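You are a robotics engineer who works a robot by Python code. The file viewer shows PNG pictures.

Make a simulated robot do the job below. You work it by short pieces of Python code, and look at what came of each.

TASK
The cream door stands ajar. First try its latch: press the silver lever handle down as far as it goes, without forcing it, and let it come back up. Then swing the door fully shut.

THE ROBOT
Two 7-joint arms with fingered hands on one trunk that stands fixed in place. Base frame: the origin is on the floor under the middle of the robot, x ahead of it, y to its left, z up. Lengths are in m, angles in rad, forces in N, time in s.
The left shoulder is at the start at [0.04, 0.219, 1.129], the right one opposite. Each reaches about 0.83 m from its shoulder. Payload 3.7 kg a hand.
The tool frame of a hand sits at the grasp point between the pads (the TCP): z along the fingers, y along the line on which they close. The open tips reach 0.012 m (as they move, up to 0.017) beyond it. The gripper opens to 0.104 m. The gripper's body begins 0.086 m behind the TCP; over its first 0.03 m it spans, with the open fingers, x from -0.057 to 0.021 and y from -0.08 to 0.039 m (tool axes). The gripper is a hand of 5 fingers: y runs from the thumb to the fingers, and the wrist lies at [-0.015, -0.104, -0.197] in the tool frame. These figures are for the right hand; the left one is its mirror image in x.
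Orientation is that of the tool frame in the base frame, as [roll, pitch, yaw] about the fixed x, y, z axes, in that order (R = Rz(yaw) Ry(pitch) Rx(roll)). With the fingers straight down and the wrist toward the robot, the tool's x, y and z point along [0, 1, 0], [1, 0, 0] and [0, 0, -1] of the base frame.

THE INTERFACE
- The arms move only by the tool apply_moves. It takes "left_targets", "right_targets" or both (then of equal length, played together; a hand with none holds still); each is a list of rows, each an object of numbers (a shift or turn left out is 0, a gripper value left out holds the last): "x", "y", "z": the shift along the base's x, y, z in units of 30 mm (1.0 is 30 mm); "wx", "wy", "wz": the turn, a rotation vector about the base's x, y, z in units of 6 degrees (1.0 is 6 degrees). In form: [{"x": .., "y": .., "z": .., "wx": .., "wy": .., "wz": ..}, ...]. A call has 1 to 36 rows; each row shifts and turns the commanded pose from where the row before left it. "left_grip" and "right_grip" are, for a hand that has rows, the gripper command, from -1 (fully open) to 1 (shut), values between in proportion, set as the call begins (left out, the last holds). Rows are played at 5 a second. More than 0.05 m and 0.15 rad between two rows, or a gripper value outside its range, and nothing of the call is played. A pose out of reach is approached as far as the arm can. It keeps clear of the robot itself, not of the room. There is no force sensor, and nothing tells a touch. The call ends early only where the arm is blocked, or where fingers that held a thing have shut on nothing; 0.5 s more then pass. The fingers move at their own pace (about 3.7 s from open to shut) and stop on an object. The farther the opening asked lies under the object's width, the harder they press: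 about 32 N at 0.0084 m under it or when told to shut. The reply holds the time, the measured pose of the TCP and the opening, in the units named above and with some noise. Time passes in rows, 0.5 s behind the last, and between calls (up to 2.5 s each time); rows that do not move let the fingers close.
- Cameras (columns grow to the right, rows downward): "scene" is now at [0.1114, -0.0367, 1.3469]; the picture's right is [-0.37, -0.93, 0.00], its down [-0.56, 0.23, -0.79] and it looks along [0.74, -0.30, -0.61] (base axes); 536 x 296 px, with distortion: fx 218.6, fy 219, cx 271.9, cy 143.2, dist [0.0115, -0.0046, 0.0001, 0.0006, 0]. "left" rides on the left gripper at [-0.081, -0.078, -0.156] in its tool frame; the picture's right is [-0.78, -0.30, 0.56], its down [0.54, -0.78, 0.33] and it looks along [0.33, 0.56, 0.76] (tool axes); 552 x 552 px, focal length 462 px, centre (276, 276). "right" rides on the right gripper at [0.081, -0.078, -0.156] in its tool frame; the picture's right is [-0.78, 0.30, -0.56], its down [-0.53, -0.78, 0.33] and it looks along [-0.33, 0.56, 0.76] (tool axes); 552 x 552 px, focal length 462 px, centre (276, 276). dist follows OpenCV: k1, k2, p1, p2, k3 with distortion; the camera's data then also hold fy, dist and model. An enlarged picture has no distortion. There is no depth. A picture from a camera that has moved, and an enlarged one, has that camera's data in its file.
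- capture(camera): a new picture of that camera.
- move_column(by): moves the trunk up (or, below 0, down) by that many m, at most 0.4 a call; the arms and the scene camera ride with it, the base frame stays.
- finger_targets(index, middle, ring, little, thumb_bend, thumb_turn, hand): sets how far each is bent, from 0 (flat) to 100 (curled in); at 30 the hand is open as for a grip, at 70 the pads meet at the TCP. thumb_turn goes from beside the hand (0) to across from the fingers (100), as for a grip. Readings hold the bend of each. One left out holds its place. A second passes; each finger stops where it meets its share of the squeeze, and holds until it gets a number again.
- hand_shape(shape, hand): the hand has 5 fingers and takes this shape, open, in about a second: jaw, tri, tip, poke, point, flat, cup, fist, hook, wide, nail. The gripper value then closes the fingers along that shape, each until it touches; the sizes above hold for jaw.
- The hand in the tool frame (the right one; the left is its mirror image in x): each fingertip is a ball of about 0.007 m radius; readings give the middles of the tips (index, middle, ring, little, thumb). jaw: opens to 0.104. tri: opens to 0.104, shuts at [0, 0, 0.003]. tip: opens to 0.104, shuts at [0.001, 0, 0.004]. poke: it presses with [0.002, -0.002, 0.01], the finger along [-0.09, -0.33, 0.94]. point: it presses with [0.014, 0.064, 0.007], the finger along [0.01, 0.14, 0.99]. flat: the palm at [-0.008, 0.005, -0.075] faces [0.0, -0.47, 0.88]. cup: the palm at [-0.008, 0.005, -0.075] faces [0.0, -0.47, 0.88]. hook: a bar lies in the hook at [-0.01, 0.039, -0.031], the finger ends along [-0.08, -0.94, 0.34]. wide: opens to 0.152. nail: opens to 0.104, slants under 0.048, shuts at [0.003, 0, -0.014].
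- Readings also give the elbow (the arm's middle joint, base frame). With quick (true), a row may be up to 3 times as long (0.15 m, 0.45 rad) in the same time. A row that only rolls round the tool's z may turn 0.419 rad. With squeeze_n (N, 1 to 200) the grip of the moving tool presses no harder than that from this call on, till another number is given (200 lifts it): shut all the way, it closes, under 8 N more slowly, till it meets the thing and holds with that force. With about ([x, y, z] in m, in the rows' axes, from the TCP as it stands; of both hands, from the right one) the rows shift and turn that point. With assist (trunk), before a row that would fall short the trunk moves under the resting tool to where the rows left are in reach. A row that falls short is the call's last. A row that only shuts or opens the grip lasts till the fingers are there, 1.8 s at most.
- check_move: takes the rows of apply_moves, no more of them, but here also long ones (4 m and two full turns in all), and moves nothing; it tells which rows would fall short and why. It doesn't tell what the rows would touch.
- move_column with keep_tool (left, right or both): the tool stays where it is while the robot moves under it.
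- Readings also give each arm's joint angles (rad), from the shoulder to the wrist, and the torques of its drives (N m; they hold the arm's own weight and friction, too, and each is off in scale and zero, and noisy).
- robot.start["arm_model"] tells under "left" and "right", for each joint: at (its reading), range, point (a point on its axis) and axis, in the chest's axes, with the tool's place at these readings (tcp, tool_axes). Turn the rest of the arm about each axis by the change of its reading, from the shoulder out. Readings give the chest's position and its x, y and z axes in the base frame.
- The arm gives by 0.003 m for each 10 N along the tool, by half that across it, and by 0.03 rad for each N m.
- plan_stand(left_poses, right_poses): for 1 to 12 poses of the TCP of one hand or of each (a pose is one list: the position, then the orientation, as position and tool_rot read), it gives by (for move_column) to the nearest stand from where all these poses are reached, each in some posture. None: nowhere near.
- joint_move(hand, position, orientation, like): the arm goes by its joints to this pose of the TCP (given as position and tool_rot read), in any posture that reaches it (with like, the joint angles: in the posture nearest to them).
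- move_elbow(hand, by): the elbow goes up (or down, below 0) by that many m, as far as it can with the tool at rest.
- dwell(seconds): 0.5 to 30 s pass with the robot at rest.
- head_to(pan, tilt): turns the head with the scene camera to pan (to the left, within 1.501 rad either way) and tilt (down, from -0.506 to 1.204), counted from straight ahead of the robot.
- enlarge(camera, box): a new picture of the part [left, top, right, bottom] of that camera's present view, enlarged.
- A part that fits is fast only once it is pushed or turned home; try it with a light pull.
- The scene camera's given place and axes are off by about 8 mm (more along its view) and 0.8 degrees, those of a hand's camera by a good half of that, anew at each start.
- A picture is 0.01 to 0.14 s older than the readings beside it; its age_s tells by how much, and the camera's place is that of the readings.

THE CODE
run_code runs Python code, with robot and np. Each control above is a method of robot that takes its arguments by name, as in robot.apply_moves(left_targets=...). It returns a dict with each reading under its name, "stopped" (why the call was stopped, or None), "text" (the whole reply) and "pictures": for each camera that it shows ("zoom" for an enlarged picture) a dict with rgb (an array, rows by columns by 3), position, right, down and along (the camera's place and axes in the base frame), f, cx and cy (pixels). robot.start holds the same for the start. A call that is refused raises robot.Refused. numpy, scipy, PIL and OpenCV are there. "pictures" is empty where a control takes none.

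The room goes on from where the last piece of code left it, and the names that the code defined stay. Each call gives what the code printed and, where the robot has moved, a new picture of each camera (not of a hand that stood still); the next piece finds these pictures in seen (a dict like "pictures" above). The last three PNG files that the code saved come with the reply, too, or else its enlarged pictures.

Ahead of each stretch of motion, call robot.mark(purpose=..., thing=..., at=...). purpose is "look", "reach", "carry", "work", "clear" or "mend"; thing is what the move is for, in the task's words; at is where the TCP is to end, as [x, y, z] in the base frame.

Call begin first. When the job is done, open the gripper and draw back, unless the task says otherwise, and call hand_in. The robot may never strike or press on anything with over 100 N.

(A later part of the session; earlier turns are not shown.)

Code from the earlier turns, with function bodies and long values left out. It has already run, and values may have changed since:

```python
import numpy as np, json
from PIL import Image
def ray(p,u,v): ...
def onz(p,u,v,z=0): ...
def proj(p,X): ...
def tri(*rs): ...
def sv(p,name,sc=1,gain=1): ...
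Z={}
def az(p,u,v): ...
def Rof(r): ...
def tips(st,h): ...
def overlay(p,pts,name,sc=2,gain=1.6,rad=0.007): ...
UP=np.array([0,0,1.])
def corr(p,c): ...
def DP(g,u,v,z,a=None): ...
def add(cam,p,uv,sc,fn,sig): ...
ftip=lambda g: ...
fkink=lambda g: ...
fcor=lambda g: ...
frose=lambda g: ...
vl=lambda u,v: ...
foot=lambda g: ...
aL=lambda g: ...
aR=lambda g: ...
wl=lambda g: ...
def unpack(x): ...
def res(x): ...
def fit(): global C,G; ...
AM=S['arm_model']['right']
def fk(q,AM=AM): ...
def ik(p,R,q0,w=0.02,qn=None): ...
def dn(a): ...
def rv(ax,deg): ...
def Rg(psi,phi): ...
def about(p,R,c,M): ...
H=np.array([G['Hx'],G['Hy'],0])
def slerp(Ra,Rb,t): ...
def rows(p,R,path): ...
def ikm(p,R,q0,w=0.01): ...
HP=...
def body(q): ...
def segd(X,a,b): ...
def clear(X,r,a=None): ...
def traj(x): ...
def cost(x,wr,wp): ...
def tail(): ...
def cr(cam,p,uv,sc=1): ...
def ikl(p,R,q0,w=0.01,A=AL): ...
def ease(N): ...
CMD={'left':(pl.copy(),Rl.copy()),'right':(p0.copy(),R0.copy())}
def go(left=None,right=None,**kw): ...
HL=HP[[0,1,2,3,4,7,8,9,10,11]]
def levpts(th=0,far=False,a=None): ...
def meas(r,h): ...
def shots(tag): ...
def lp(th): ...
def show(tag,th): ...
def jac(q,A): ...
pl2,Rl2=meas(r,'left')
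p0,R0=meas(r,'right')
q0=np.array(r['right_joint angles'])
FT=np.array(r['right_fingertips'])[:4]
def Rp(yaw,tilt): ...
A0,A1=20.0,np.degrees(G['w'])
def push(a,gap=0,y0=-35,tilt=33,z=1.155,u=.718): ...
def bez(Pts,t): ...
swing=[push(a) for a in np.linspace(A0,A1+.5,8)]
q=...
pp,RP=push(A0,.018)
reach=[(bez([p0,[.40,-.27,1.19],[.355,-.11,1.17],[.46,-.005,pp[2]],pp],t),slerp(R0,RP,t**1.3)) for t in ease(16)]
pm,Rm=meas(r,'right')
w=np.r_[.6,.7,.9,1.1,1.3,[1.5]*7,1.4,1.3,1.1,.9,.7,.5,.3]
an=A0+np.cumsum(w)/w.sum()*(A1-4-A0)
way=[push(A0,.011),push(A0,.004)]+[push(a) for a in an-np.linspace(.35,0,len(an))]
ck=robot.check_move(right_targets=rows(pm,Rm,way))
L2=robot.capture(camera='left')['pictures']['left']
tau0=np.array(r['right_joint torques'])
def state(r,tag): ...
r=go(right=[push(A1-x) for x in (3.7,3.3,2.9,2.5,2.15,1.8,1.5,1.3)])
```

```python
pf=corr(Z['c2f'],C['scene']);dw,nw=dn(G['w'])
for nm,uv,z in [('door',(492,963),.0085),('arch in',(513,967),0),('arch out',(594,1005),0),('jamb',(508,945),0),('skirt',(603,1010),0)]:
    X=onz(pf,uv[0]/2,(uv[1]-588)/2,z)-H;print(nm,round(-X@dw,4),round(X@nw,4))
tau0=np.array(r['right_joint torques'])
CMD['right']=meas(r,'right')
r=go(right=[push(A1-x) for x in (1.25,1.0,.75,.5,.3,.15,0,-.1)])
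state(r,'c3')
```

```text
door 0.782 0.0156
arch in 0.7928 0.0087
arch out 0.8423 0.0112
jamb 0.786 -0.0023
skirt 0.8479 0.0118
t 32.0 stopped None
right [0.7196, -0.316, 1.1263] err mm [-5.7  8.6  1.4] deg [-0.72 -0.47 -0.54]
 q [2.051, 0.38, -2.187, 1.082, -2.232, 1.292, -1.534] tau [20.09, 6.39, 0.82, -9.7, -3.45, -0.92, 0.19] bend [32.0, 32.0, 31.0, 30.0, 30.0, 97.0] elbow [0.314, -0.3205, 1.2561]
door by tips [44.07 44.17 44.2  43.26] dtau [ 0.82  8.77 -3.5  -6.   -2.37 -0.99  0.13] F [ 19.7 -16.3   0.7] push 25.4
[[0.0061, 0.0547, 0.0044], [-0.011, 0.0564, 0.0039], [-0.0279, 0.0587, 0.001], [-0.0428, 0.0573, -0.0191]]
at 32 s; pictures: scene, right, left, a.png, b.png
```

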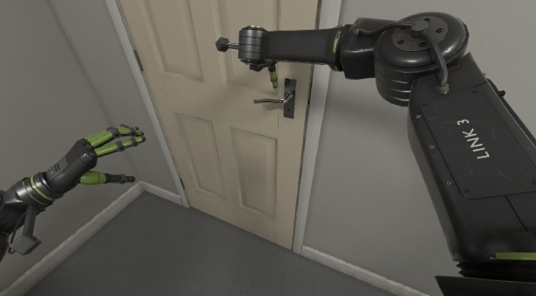

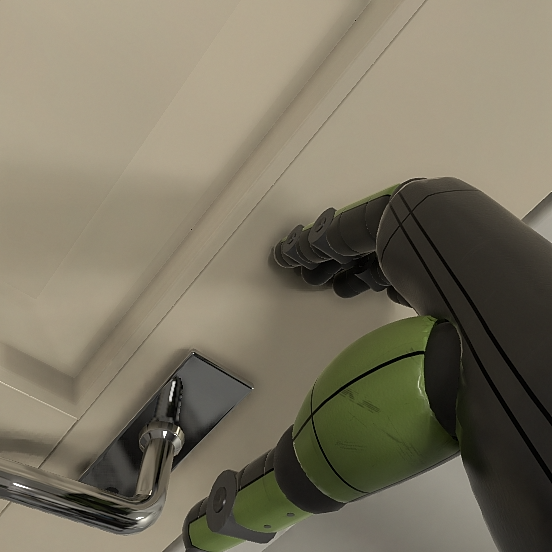

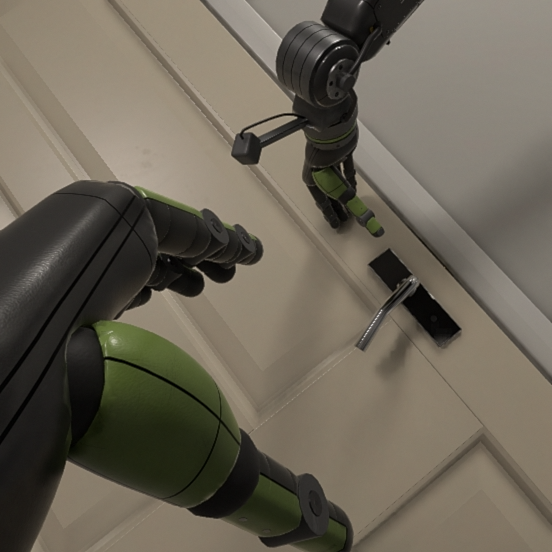

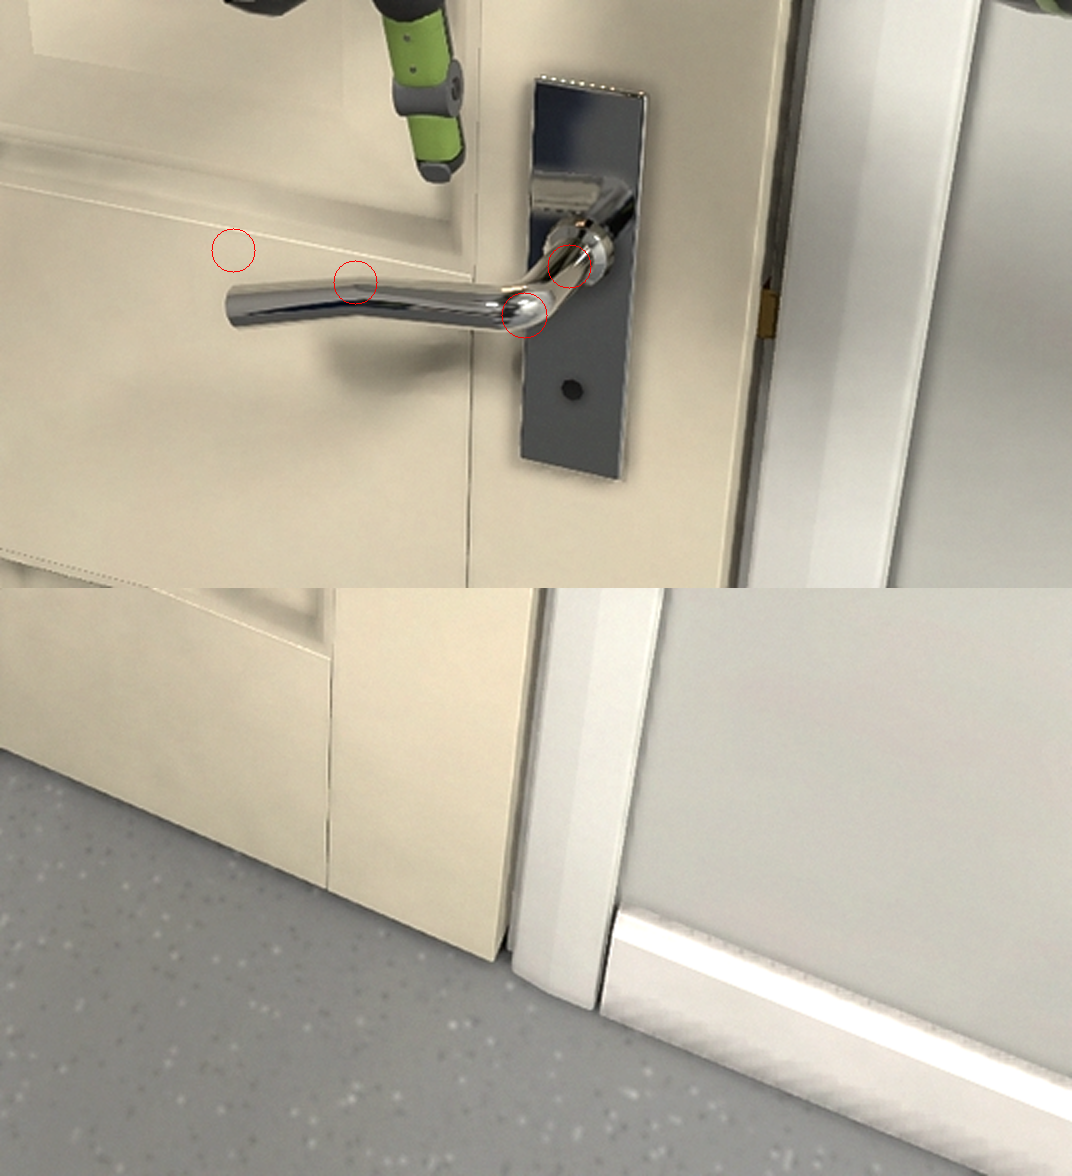

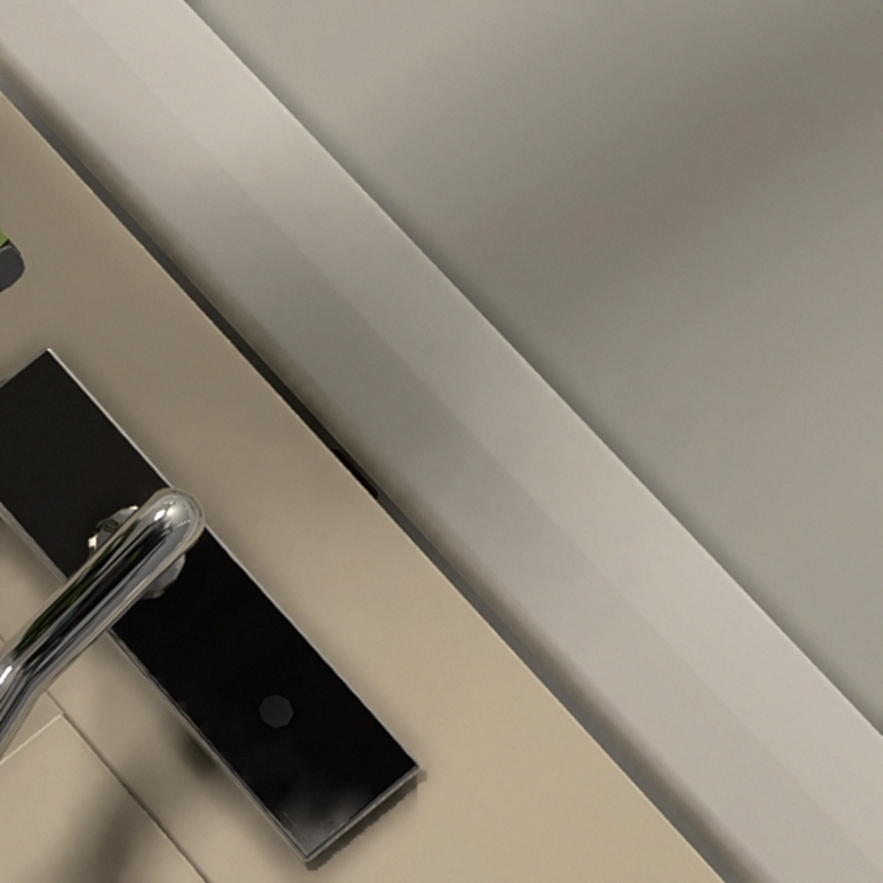

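```python
def foot_v(tag,uv):
    pf=corr(Z[tag+'f'],C['scene']);X=onz(pf,uv[0]/2,(uv[1]-588)/2,.0085)-H;return round(-X@dw,4),round(X@nw,4)
print(foot_v('c3',(495,961)))
pc,Rc=CMD['right']
r=go(right=[(pc-nw*x,Rc) for x in (.0015,.003,.0045,.006,.007)])
state(r,'c4')
```

```text
(np.float64(0.7824), np.float64(0.0113))
t 33.5 stopped None
right [0.7209, -0.3166, 1.1268] err mm [-9.3 13.   1.9] deg [-0.72 -0.63 -0.48]
 q [2.04, 0.377, -2.187, 1.059, -2.234, 1.276, -1.539] tau [21.8, 9.01, -0.45, -13.69, -4.8, -1.17, 0.15] bend [32.0, 31.0, 30.0, 30.0, 30.0, 97.0] elbow [0.3132, -0.321, 1.2529]
door by tips [44.28 44.3  44.28 43.36] dtau [ 2.53 11.39 -4.77 -9.99 -3.72 -1.24  0.09] F [ 31.  -23.1   3.2] push 38.3
[[0.0058, 0.0564, 0.0041], [-0.0103, 0.0565, 0.0043], [-0.0278, 0.0587, 0.0005], [-0.0428, 0.0573, -0.0191]]
at 33 s; pictures: scene, a.png, b.png
```

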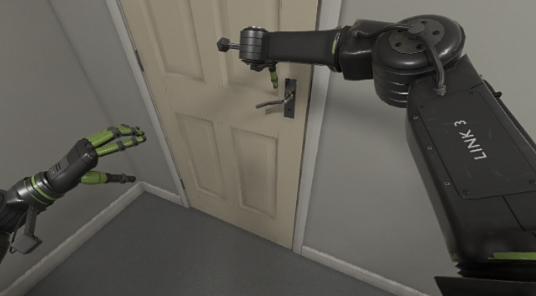

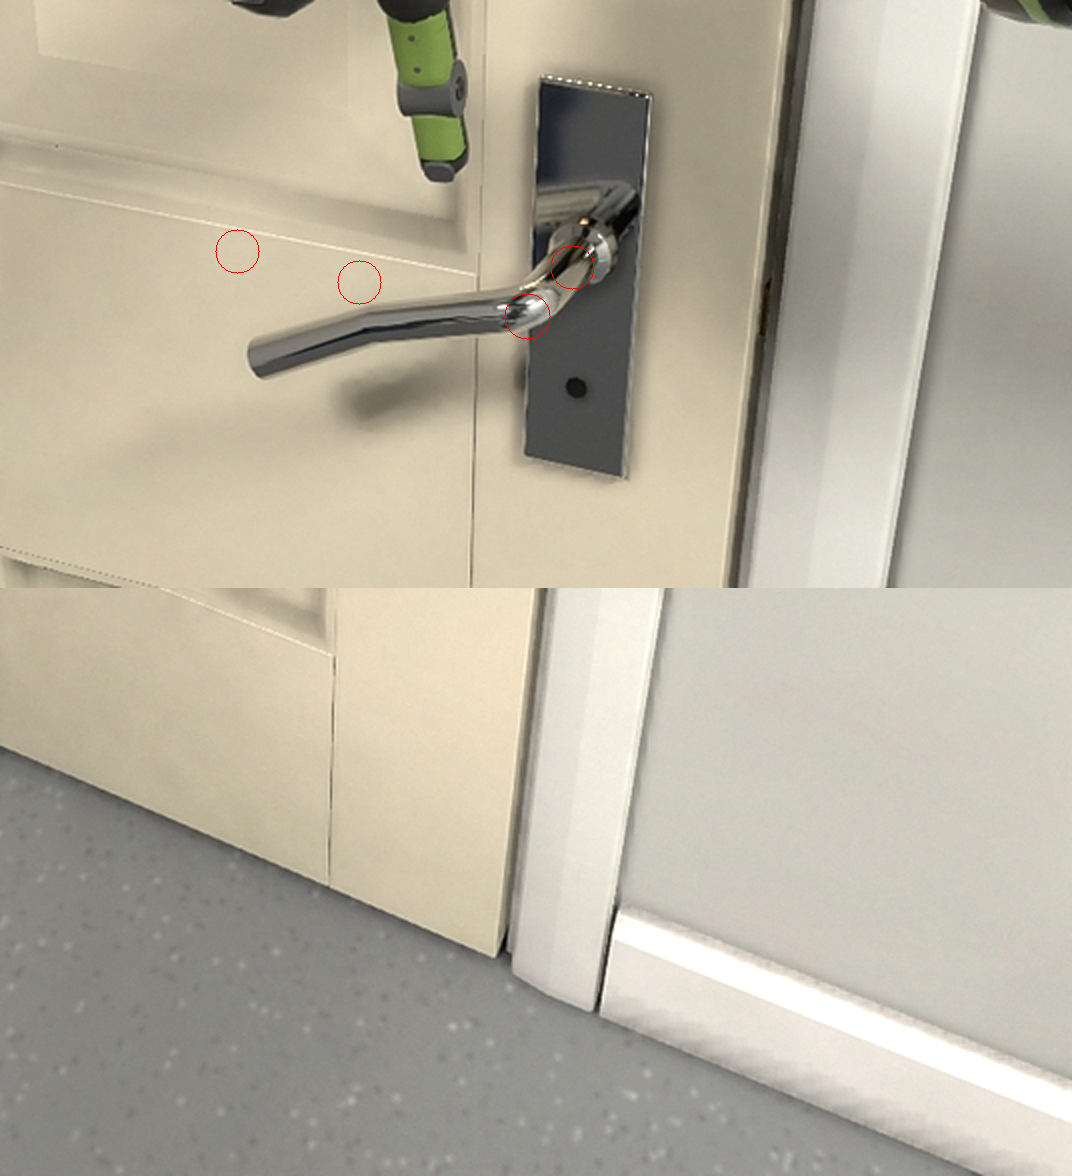

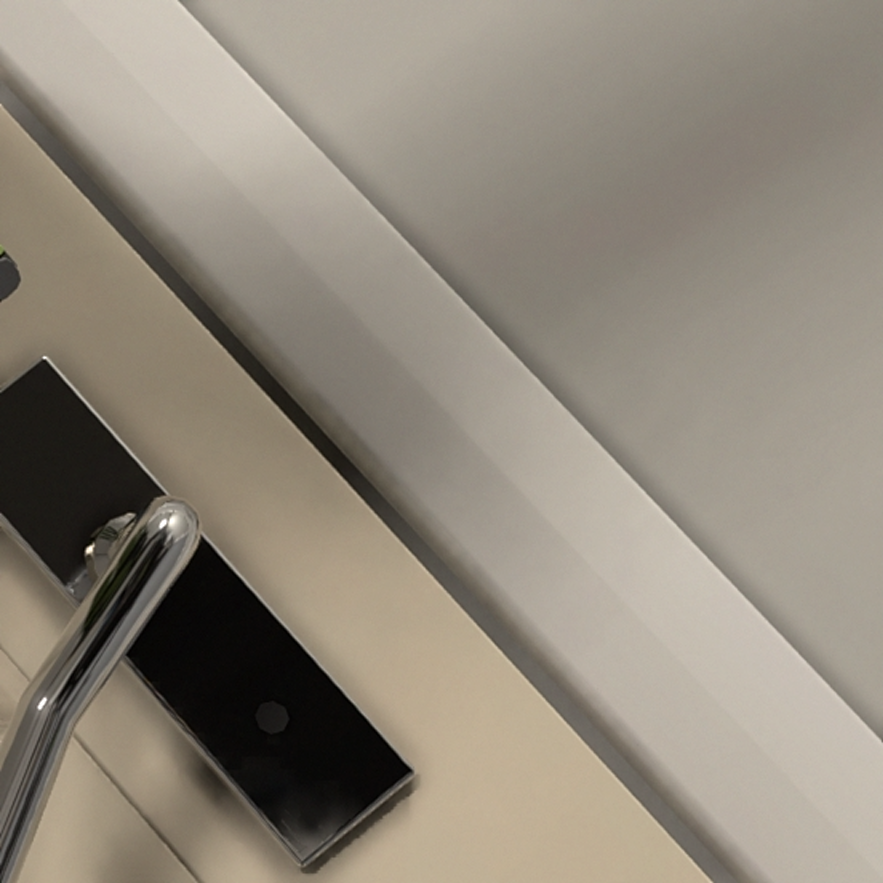

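```python
print(foot_v('c4',(497,958)))
pc,Rc=CMD['right']
r=go(right=[(pc-nw*x,Rc) for x in (.001,.002,.003,.004)])
state(r,'c5')
```

```text
(np.float64(0.7827), np.float64(0.0081))
t 34.6 stopped None
right [0.7227, -0.3171, 1.1262] err mm [-10.4  15.3   1.3] deg [-0.72 -0.87 -0.65]
 q [2.032, 0.372, -2.187, 1.044, -2.236, 1.271, -1.539] tau [22.63, 10.19, -1.07, -14.84, -5.38, -1.5, 0.31] bend [32.0, 31.0, 30.0, 30.0, 30.0, 97.0] elbow [0.3147, -0.3184, 1.2541]
door by tips [44.38 44.54 44.46 43.46] dtau [  3.36  12.57  -5.39 -11.14  -4.3   -1.57   0.25] F [ 35.2 -25.7   4.1] push 43.1
[[0.0062, 0.057, 0.0027], [-0.0102, 0.0584, 0.0043], [-0.0279, 0.0604, -0.0005], [-0.0428, 0.0573, -0.0191]]
at 35 s; pictures: scene, a.png, b.png
```

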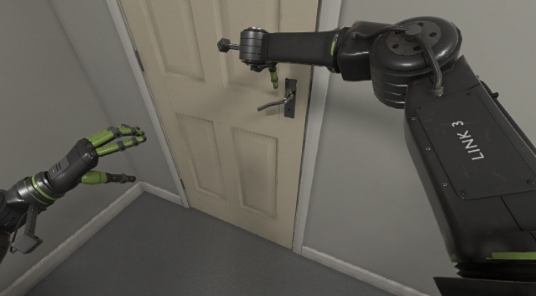

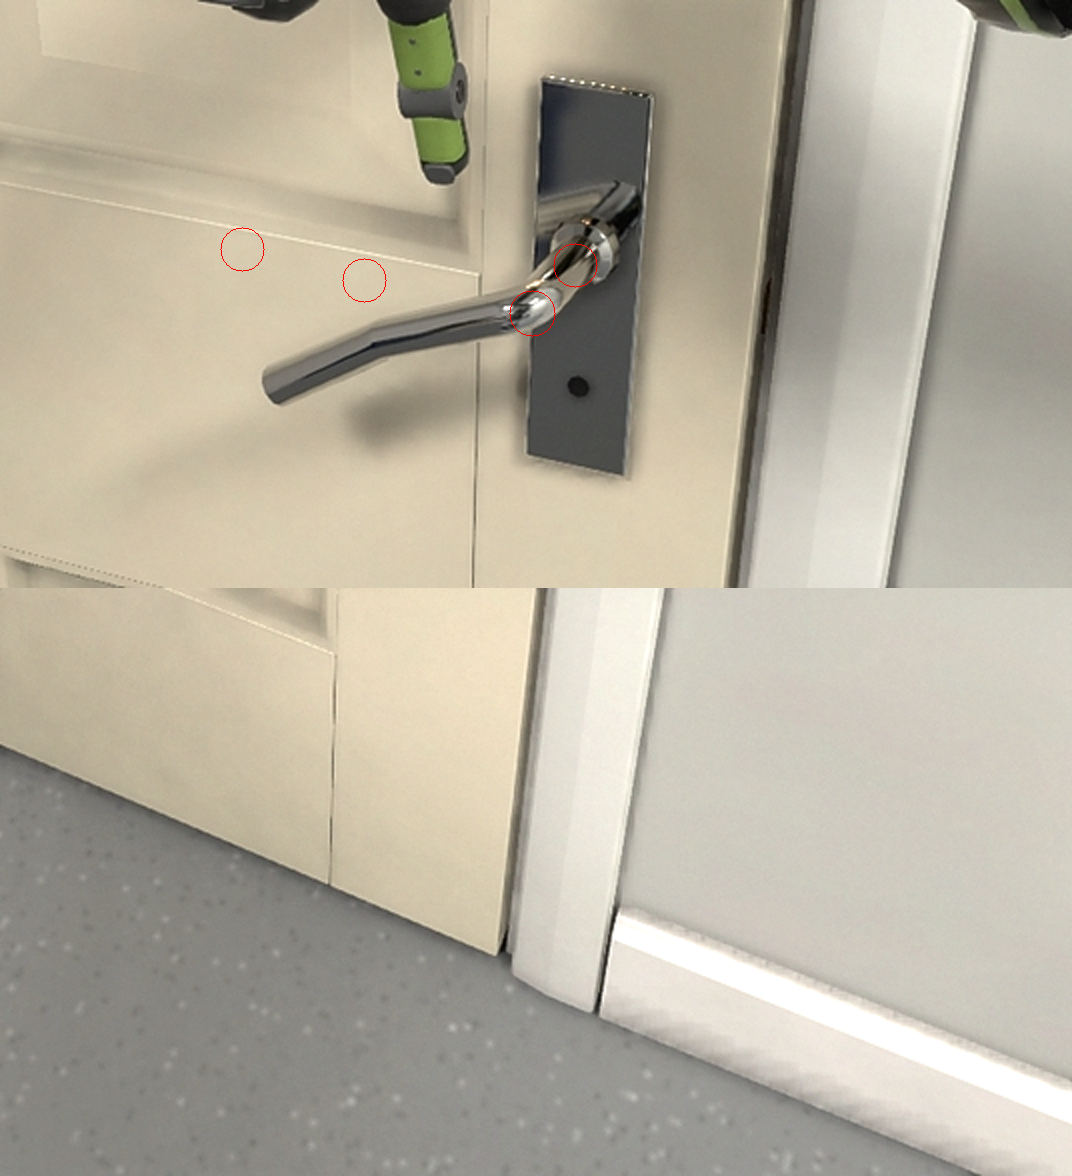

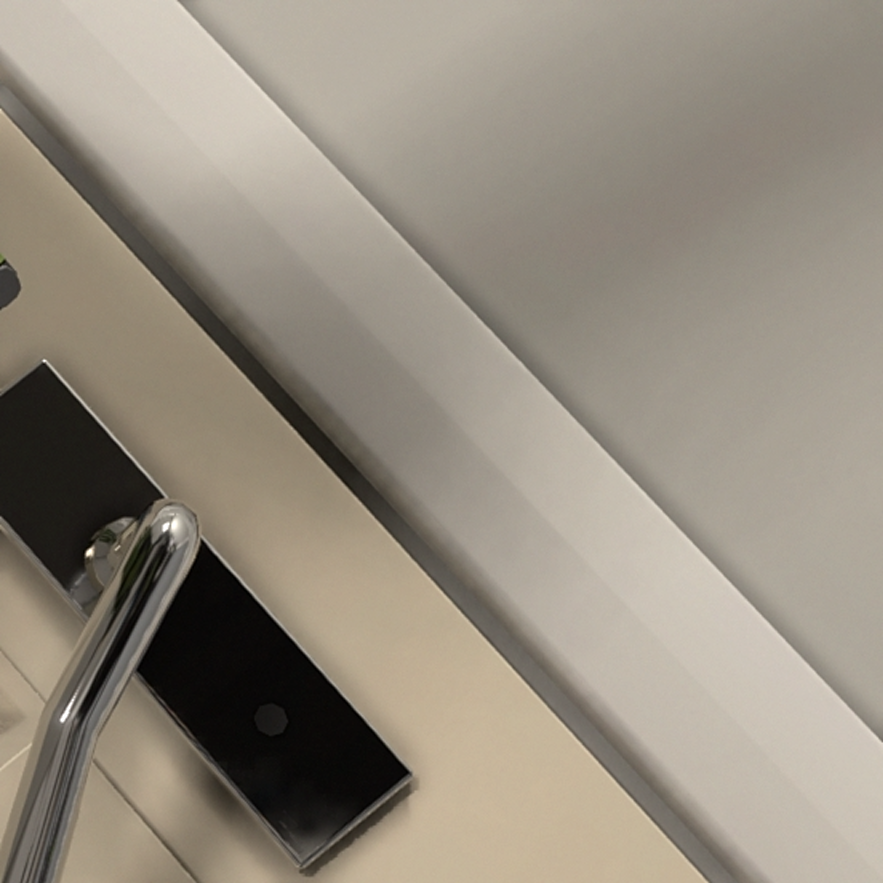

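```python
print(foot_v('c5',(498,955)))
pc,Rc=CMD['right']
r=go(right=[(pc-nw*x,Rc) for x in (.001,.002,.003,.004)])
state(r,'c6')
```

```text
(np.float64(0.7826), np.float64(0.0057))
t 35.9 stopped None
right [0.7288, -0.3232, 1.1279] err mm [-7.1 12.   3. ] deg [-0.95 -1.12  0.55]
 q [2.033, 0.38, -2.187, 1.031, -2.243, 1.237, -1.559] tau [18.18, 9.6, -0.84, -11.77, -3.12, -0.05, 0.19] bend [29.0, 30.0, 29.0, 30.0, 30.0, 97.0] elbow [0.3175, -0.3208, 1.2537]
door by tips [45.19 45.27 45.14 44.17] dtau [-1.09 11.98 -5.16 -8.07 -2.04 -0.12  0.13] F [ 23.  -22.1  -1.8] push 31.9
[[0.0062, 0.0595, 0.0019], [-0.0112, 0.0599, 0.0029], [-0.0272, 0.0602, -0.0006], [-0.0428, 0.0573, -0.0191]]
at 36 s; pictures: scene, right, a.png, b.png
```

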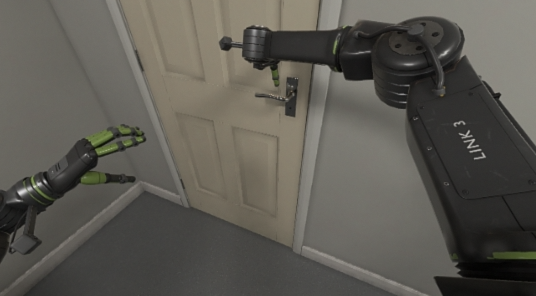

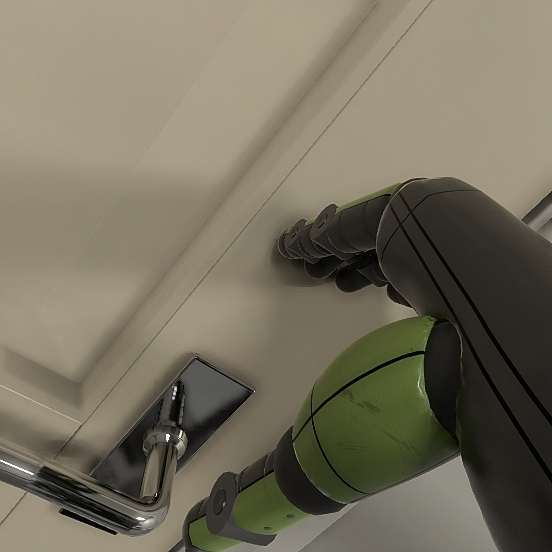

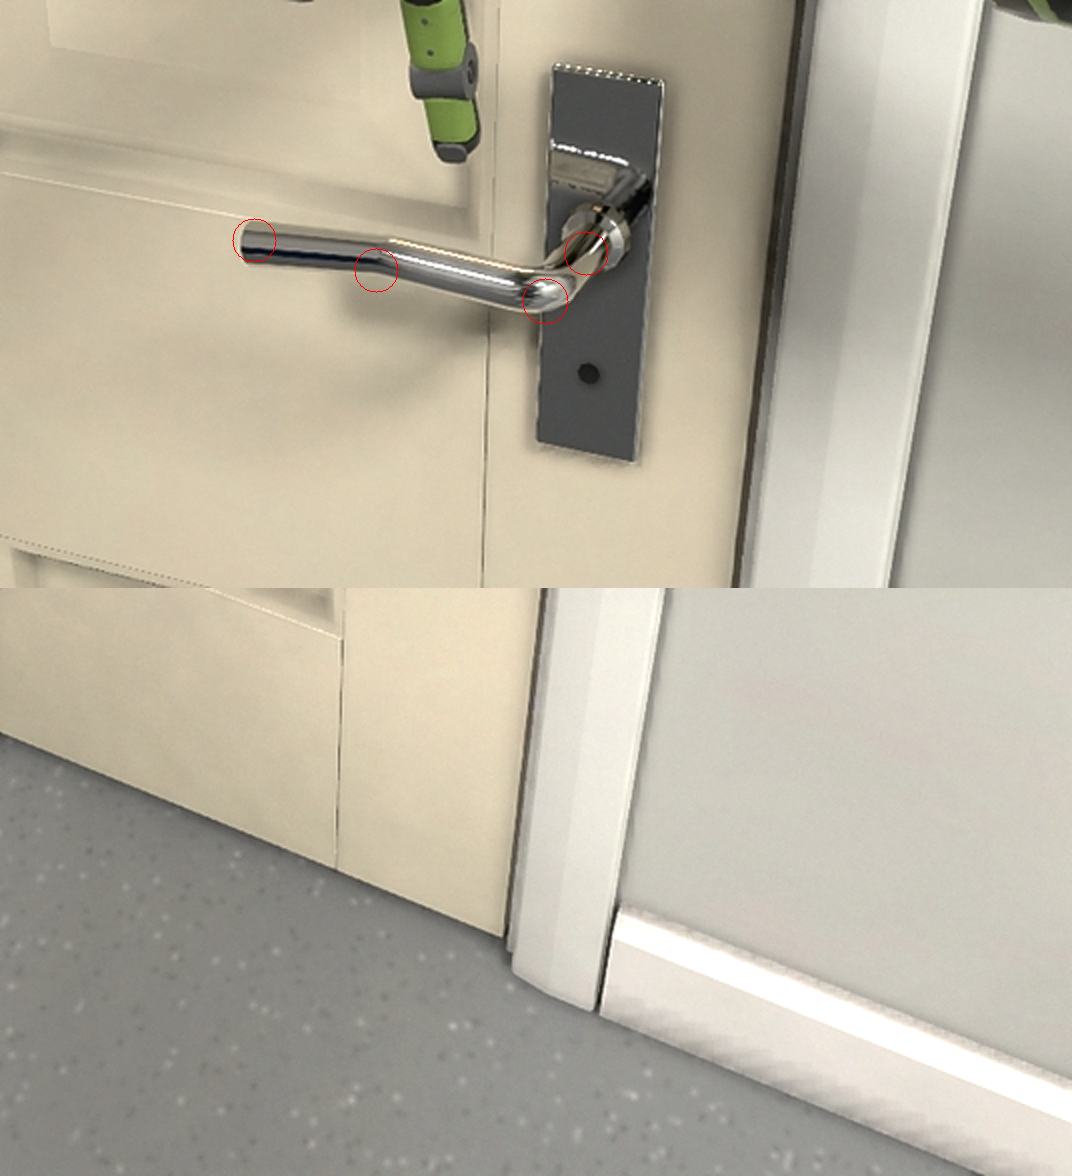

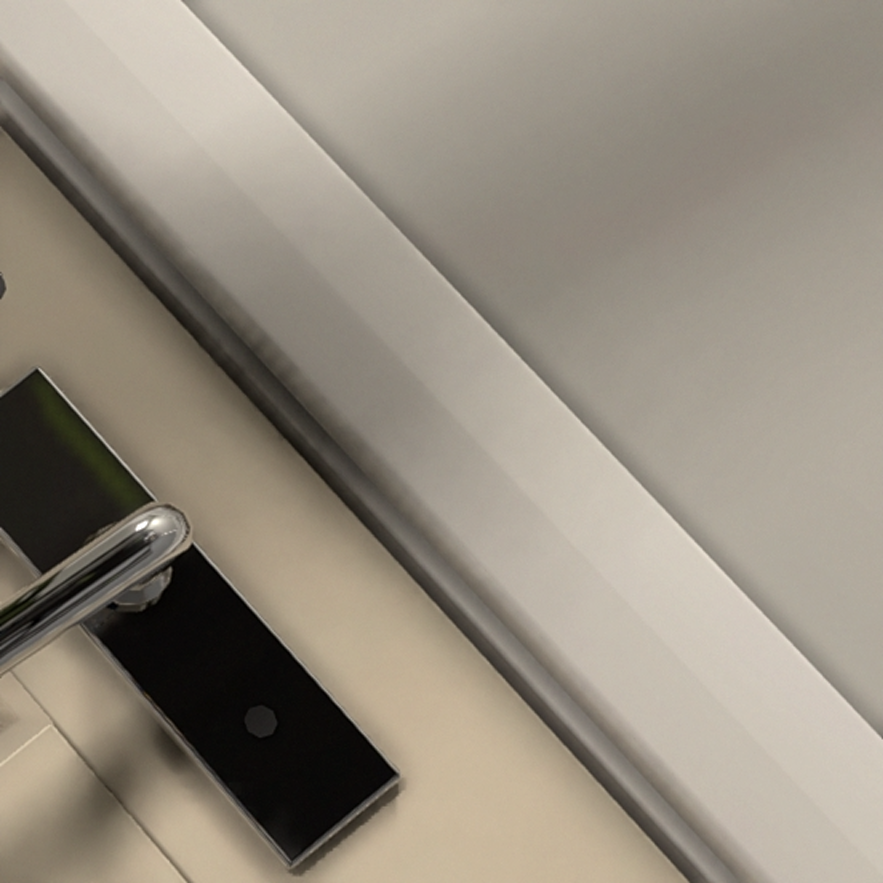

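```python
print(foot_v('c6',(503,937)))
pc,Rc=CMD['right']
back=nw*.15+np.array([-.02,-.02,0])
way=[(pc+nw*.15*t+np.array([-.02,-.02,0])*t*t,Rc) for t in ease(10)]
ck=robot.check_move(right_targets=rows(pc,Rc,way));assert 'every row is in reach' in ck['text'],ck['text']
robot.mark(purpose='clear',thing='cream door',at=[float(v) for v in pc+back])
r=go(right=way)
Z['e']=robot.enlarge(camera='scene',box=[240,70,330,130])['pictures']['zoom']
Z['ef']=robot.enlarge(camera='scene',box=[250,215,340,270])['pictures']['zoom']
Z['el']=robot.enlarge(camera='left',box=[380,180,552,352])['pictures']['zoom']
Image.fromarray(np.vstack([overlay(corr(Z['e'],C['scene']),levpts(0,False,np.radians(45.27)),None,2,1.6,.008),overlay(Z['ef'],[],None,2,1.9)])).save('a.png')
overlay(Z['el'],[],'b.png',1.6,1.4)
print('tips off door',((tips(r,'right')-H)@nw).round(3))
```

```text
(np.float64(0.7817), np.float64(-0.0046))
t 38.4 stopped None
right [0.6106, -0.2517, 1.1241] err mm [ 0.9 -2.4 -0.8] deg [ 0.06  0.22 -0.14]
 q [2.225, 0.464, -2.149, 1.653, -2.189, 1.63, -1.281] tau [15.94, -2.28, 4.5, -3.78, -1.03, 0.26, 0.01] bend [31.0, 30.0, 30.0, 30.0, 33.0, 97.0] elbow [0.278, -0.345, 1.2989]
tips off door [0.14  0.139 0.14  0.152 0.239]
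at 39 s; pictures: scene, right, left, a.png, b.png
```

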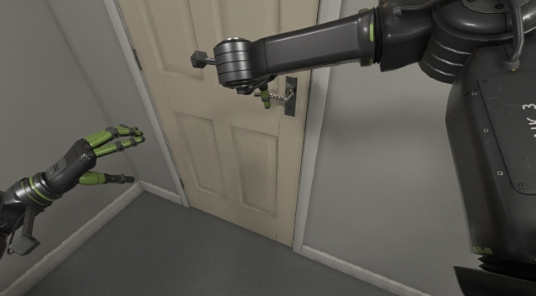

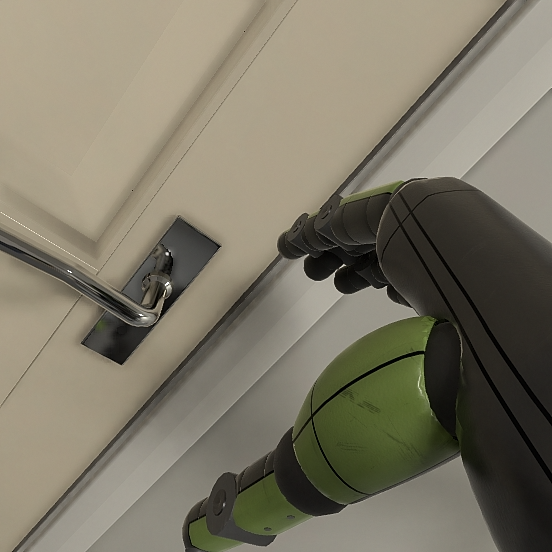

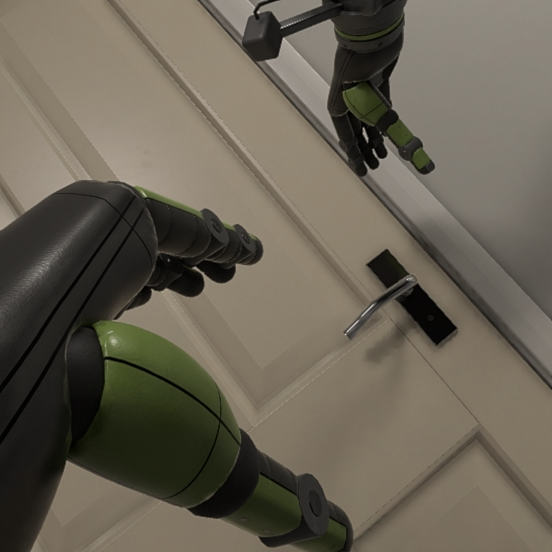

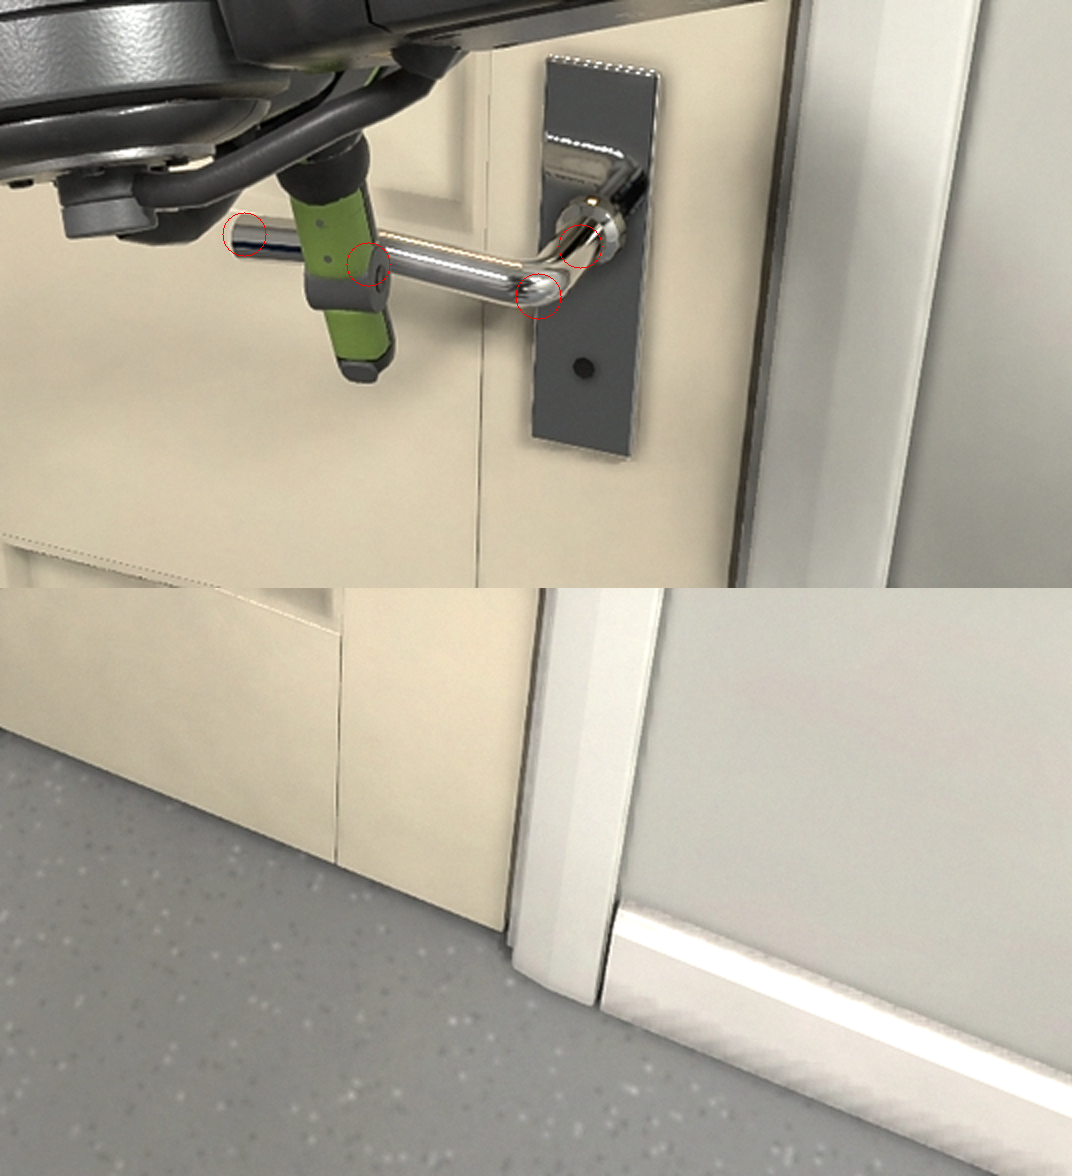

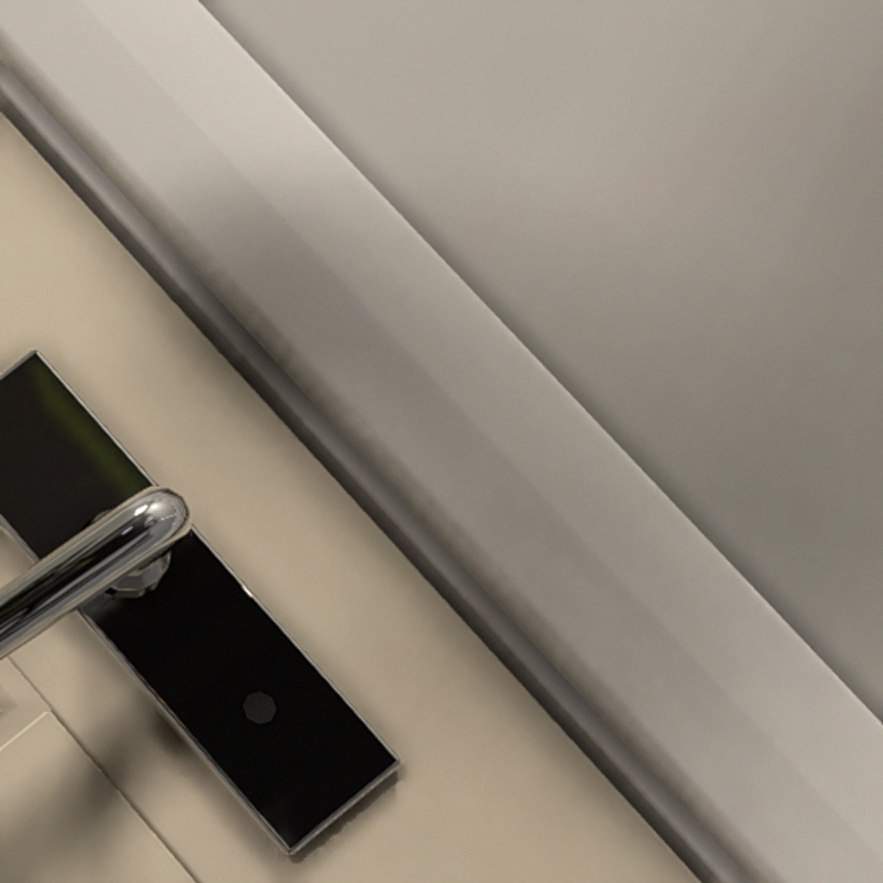

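Request:
hand_in()

```text
Handed in.
```

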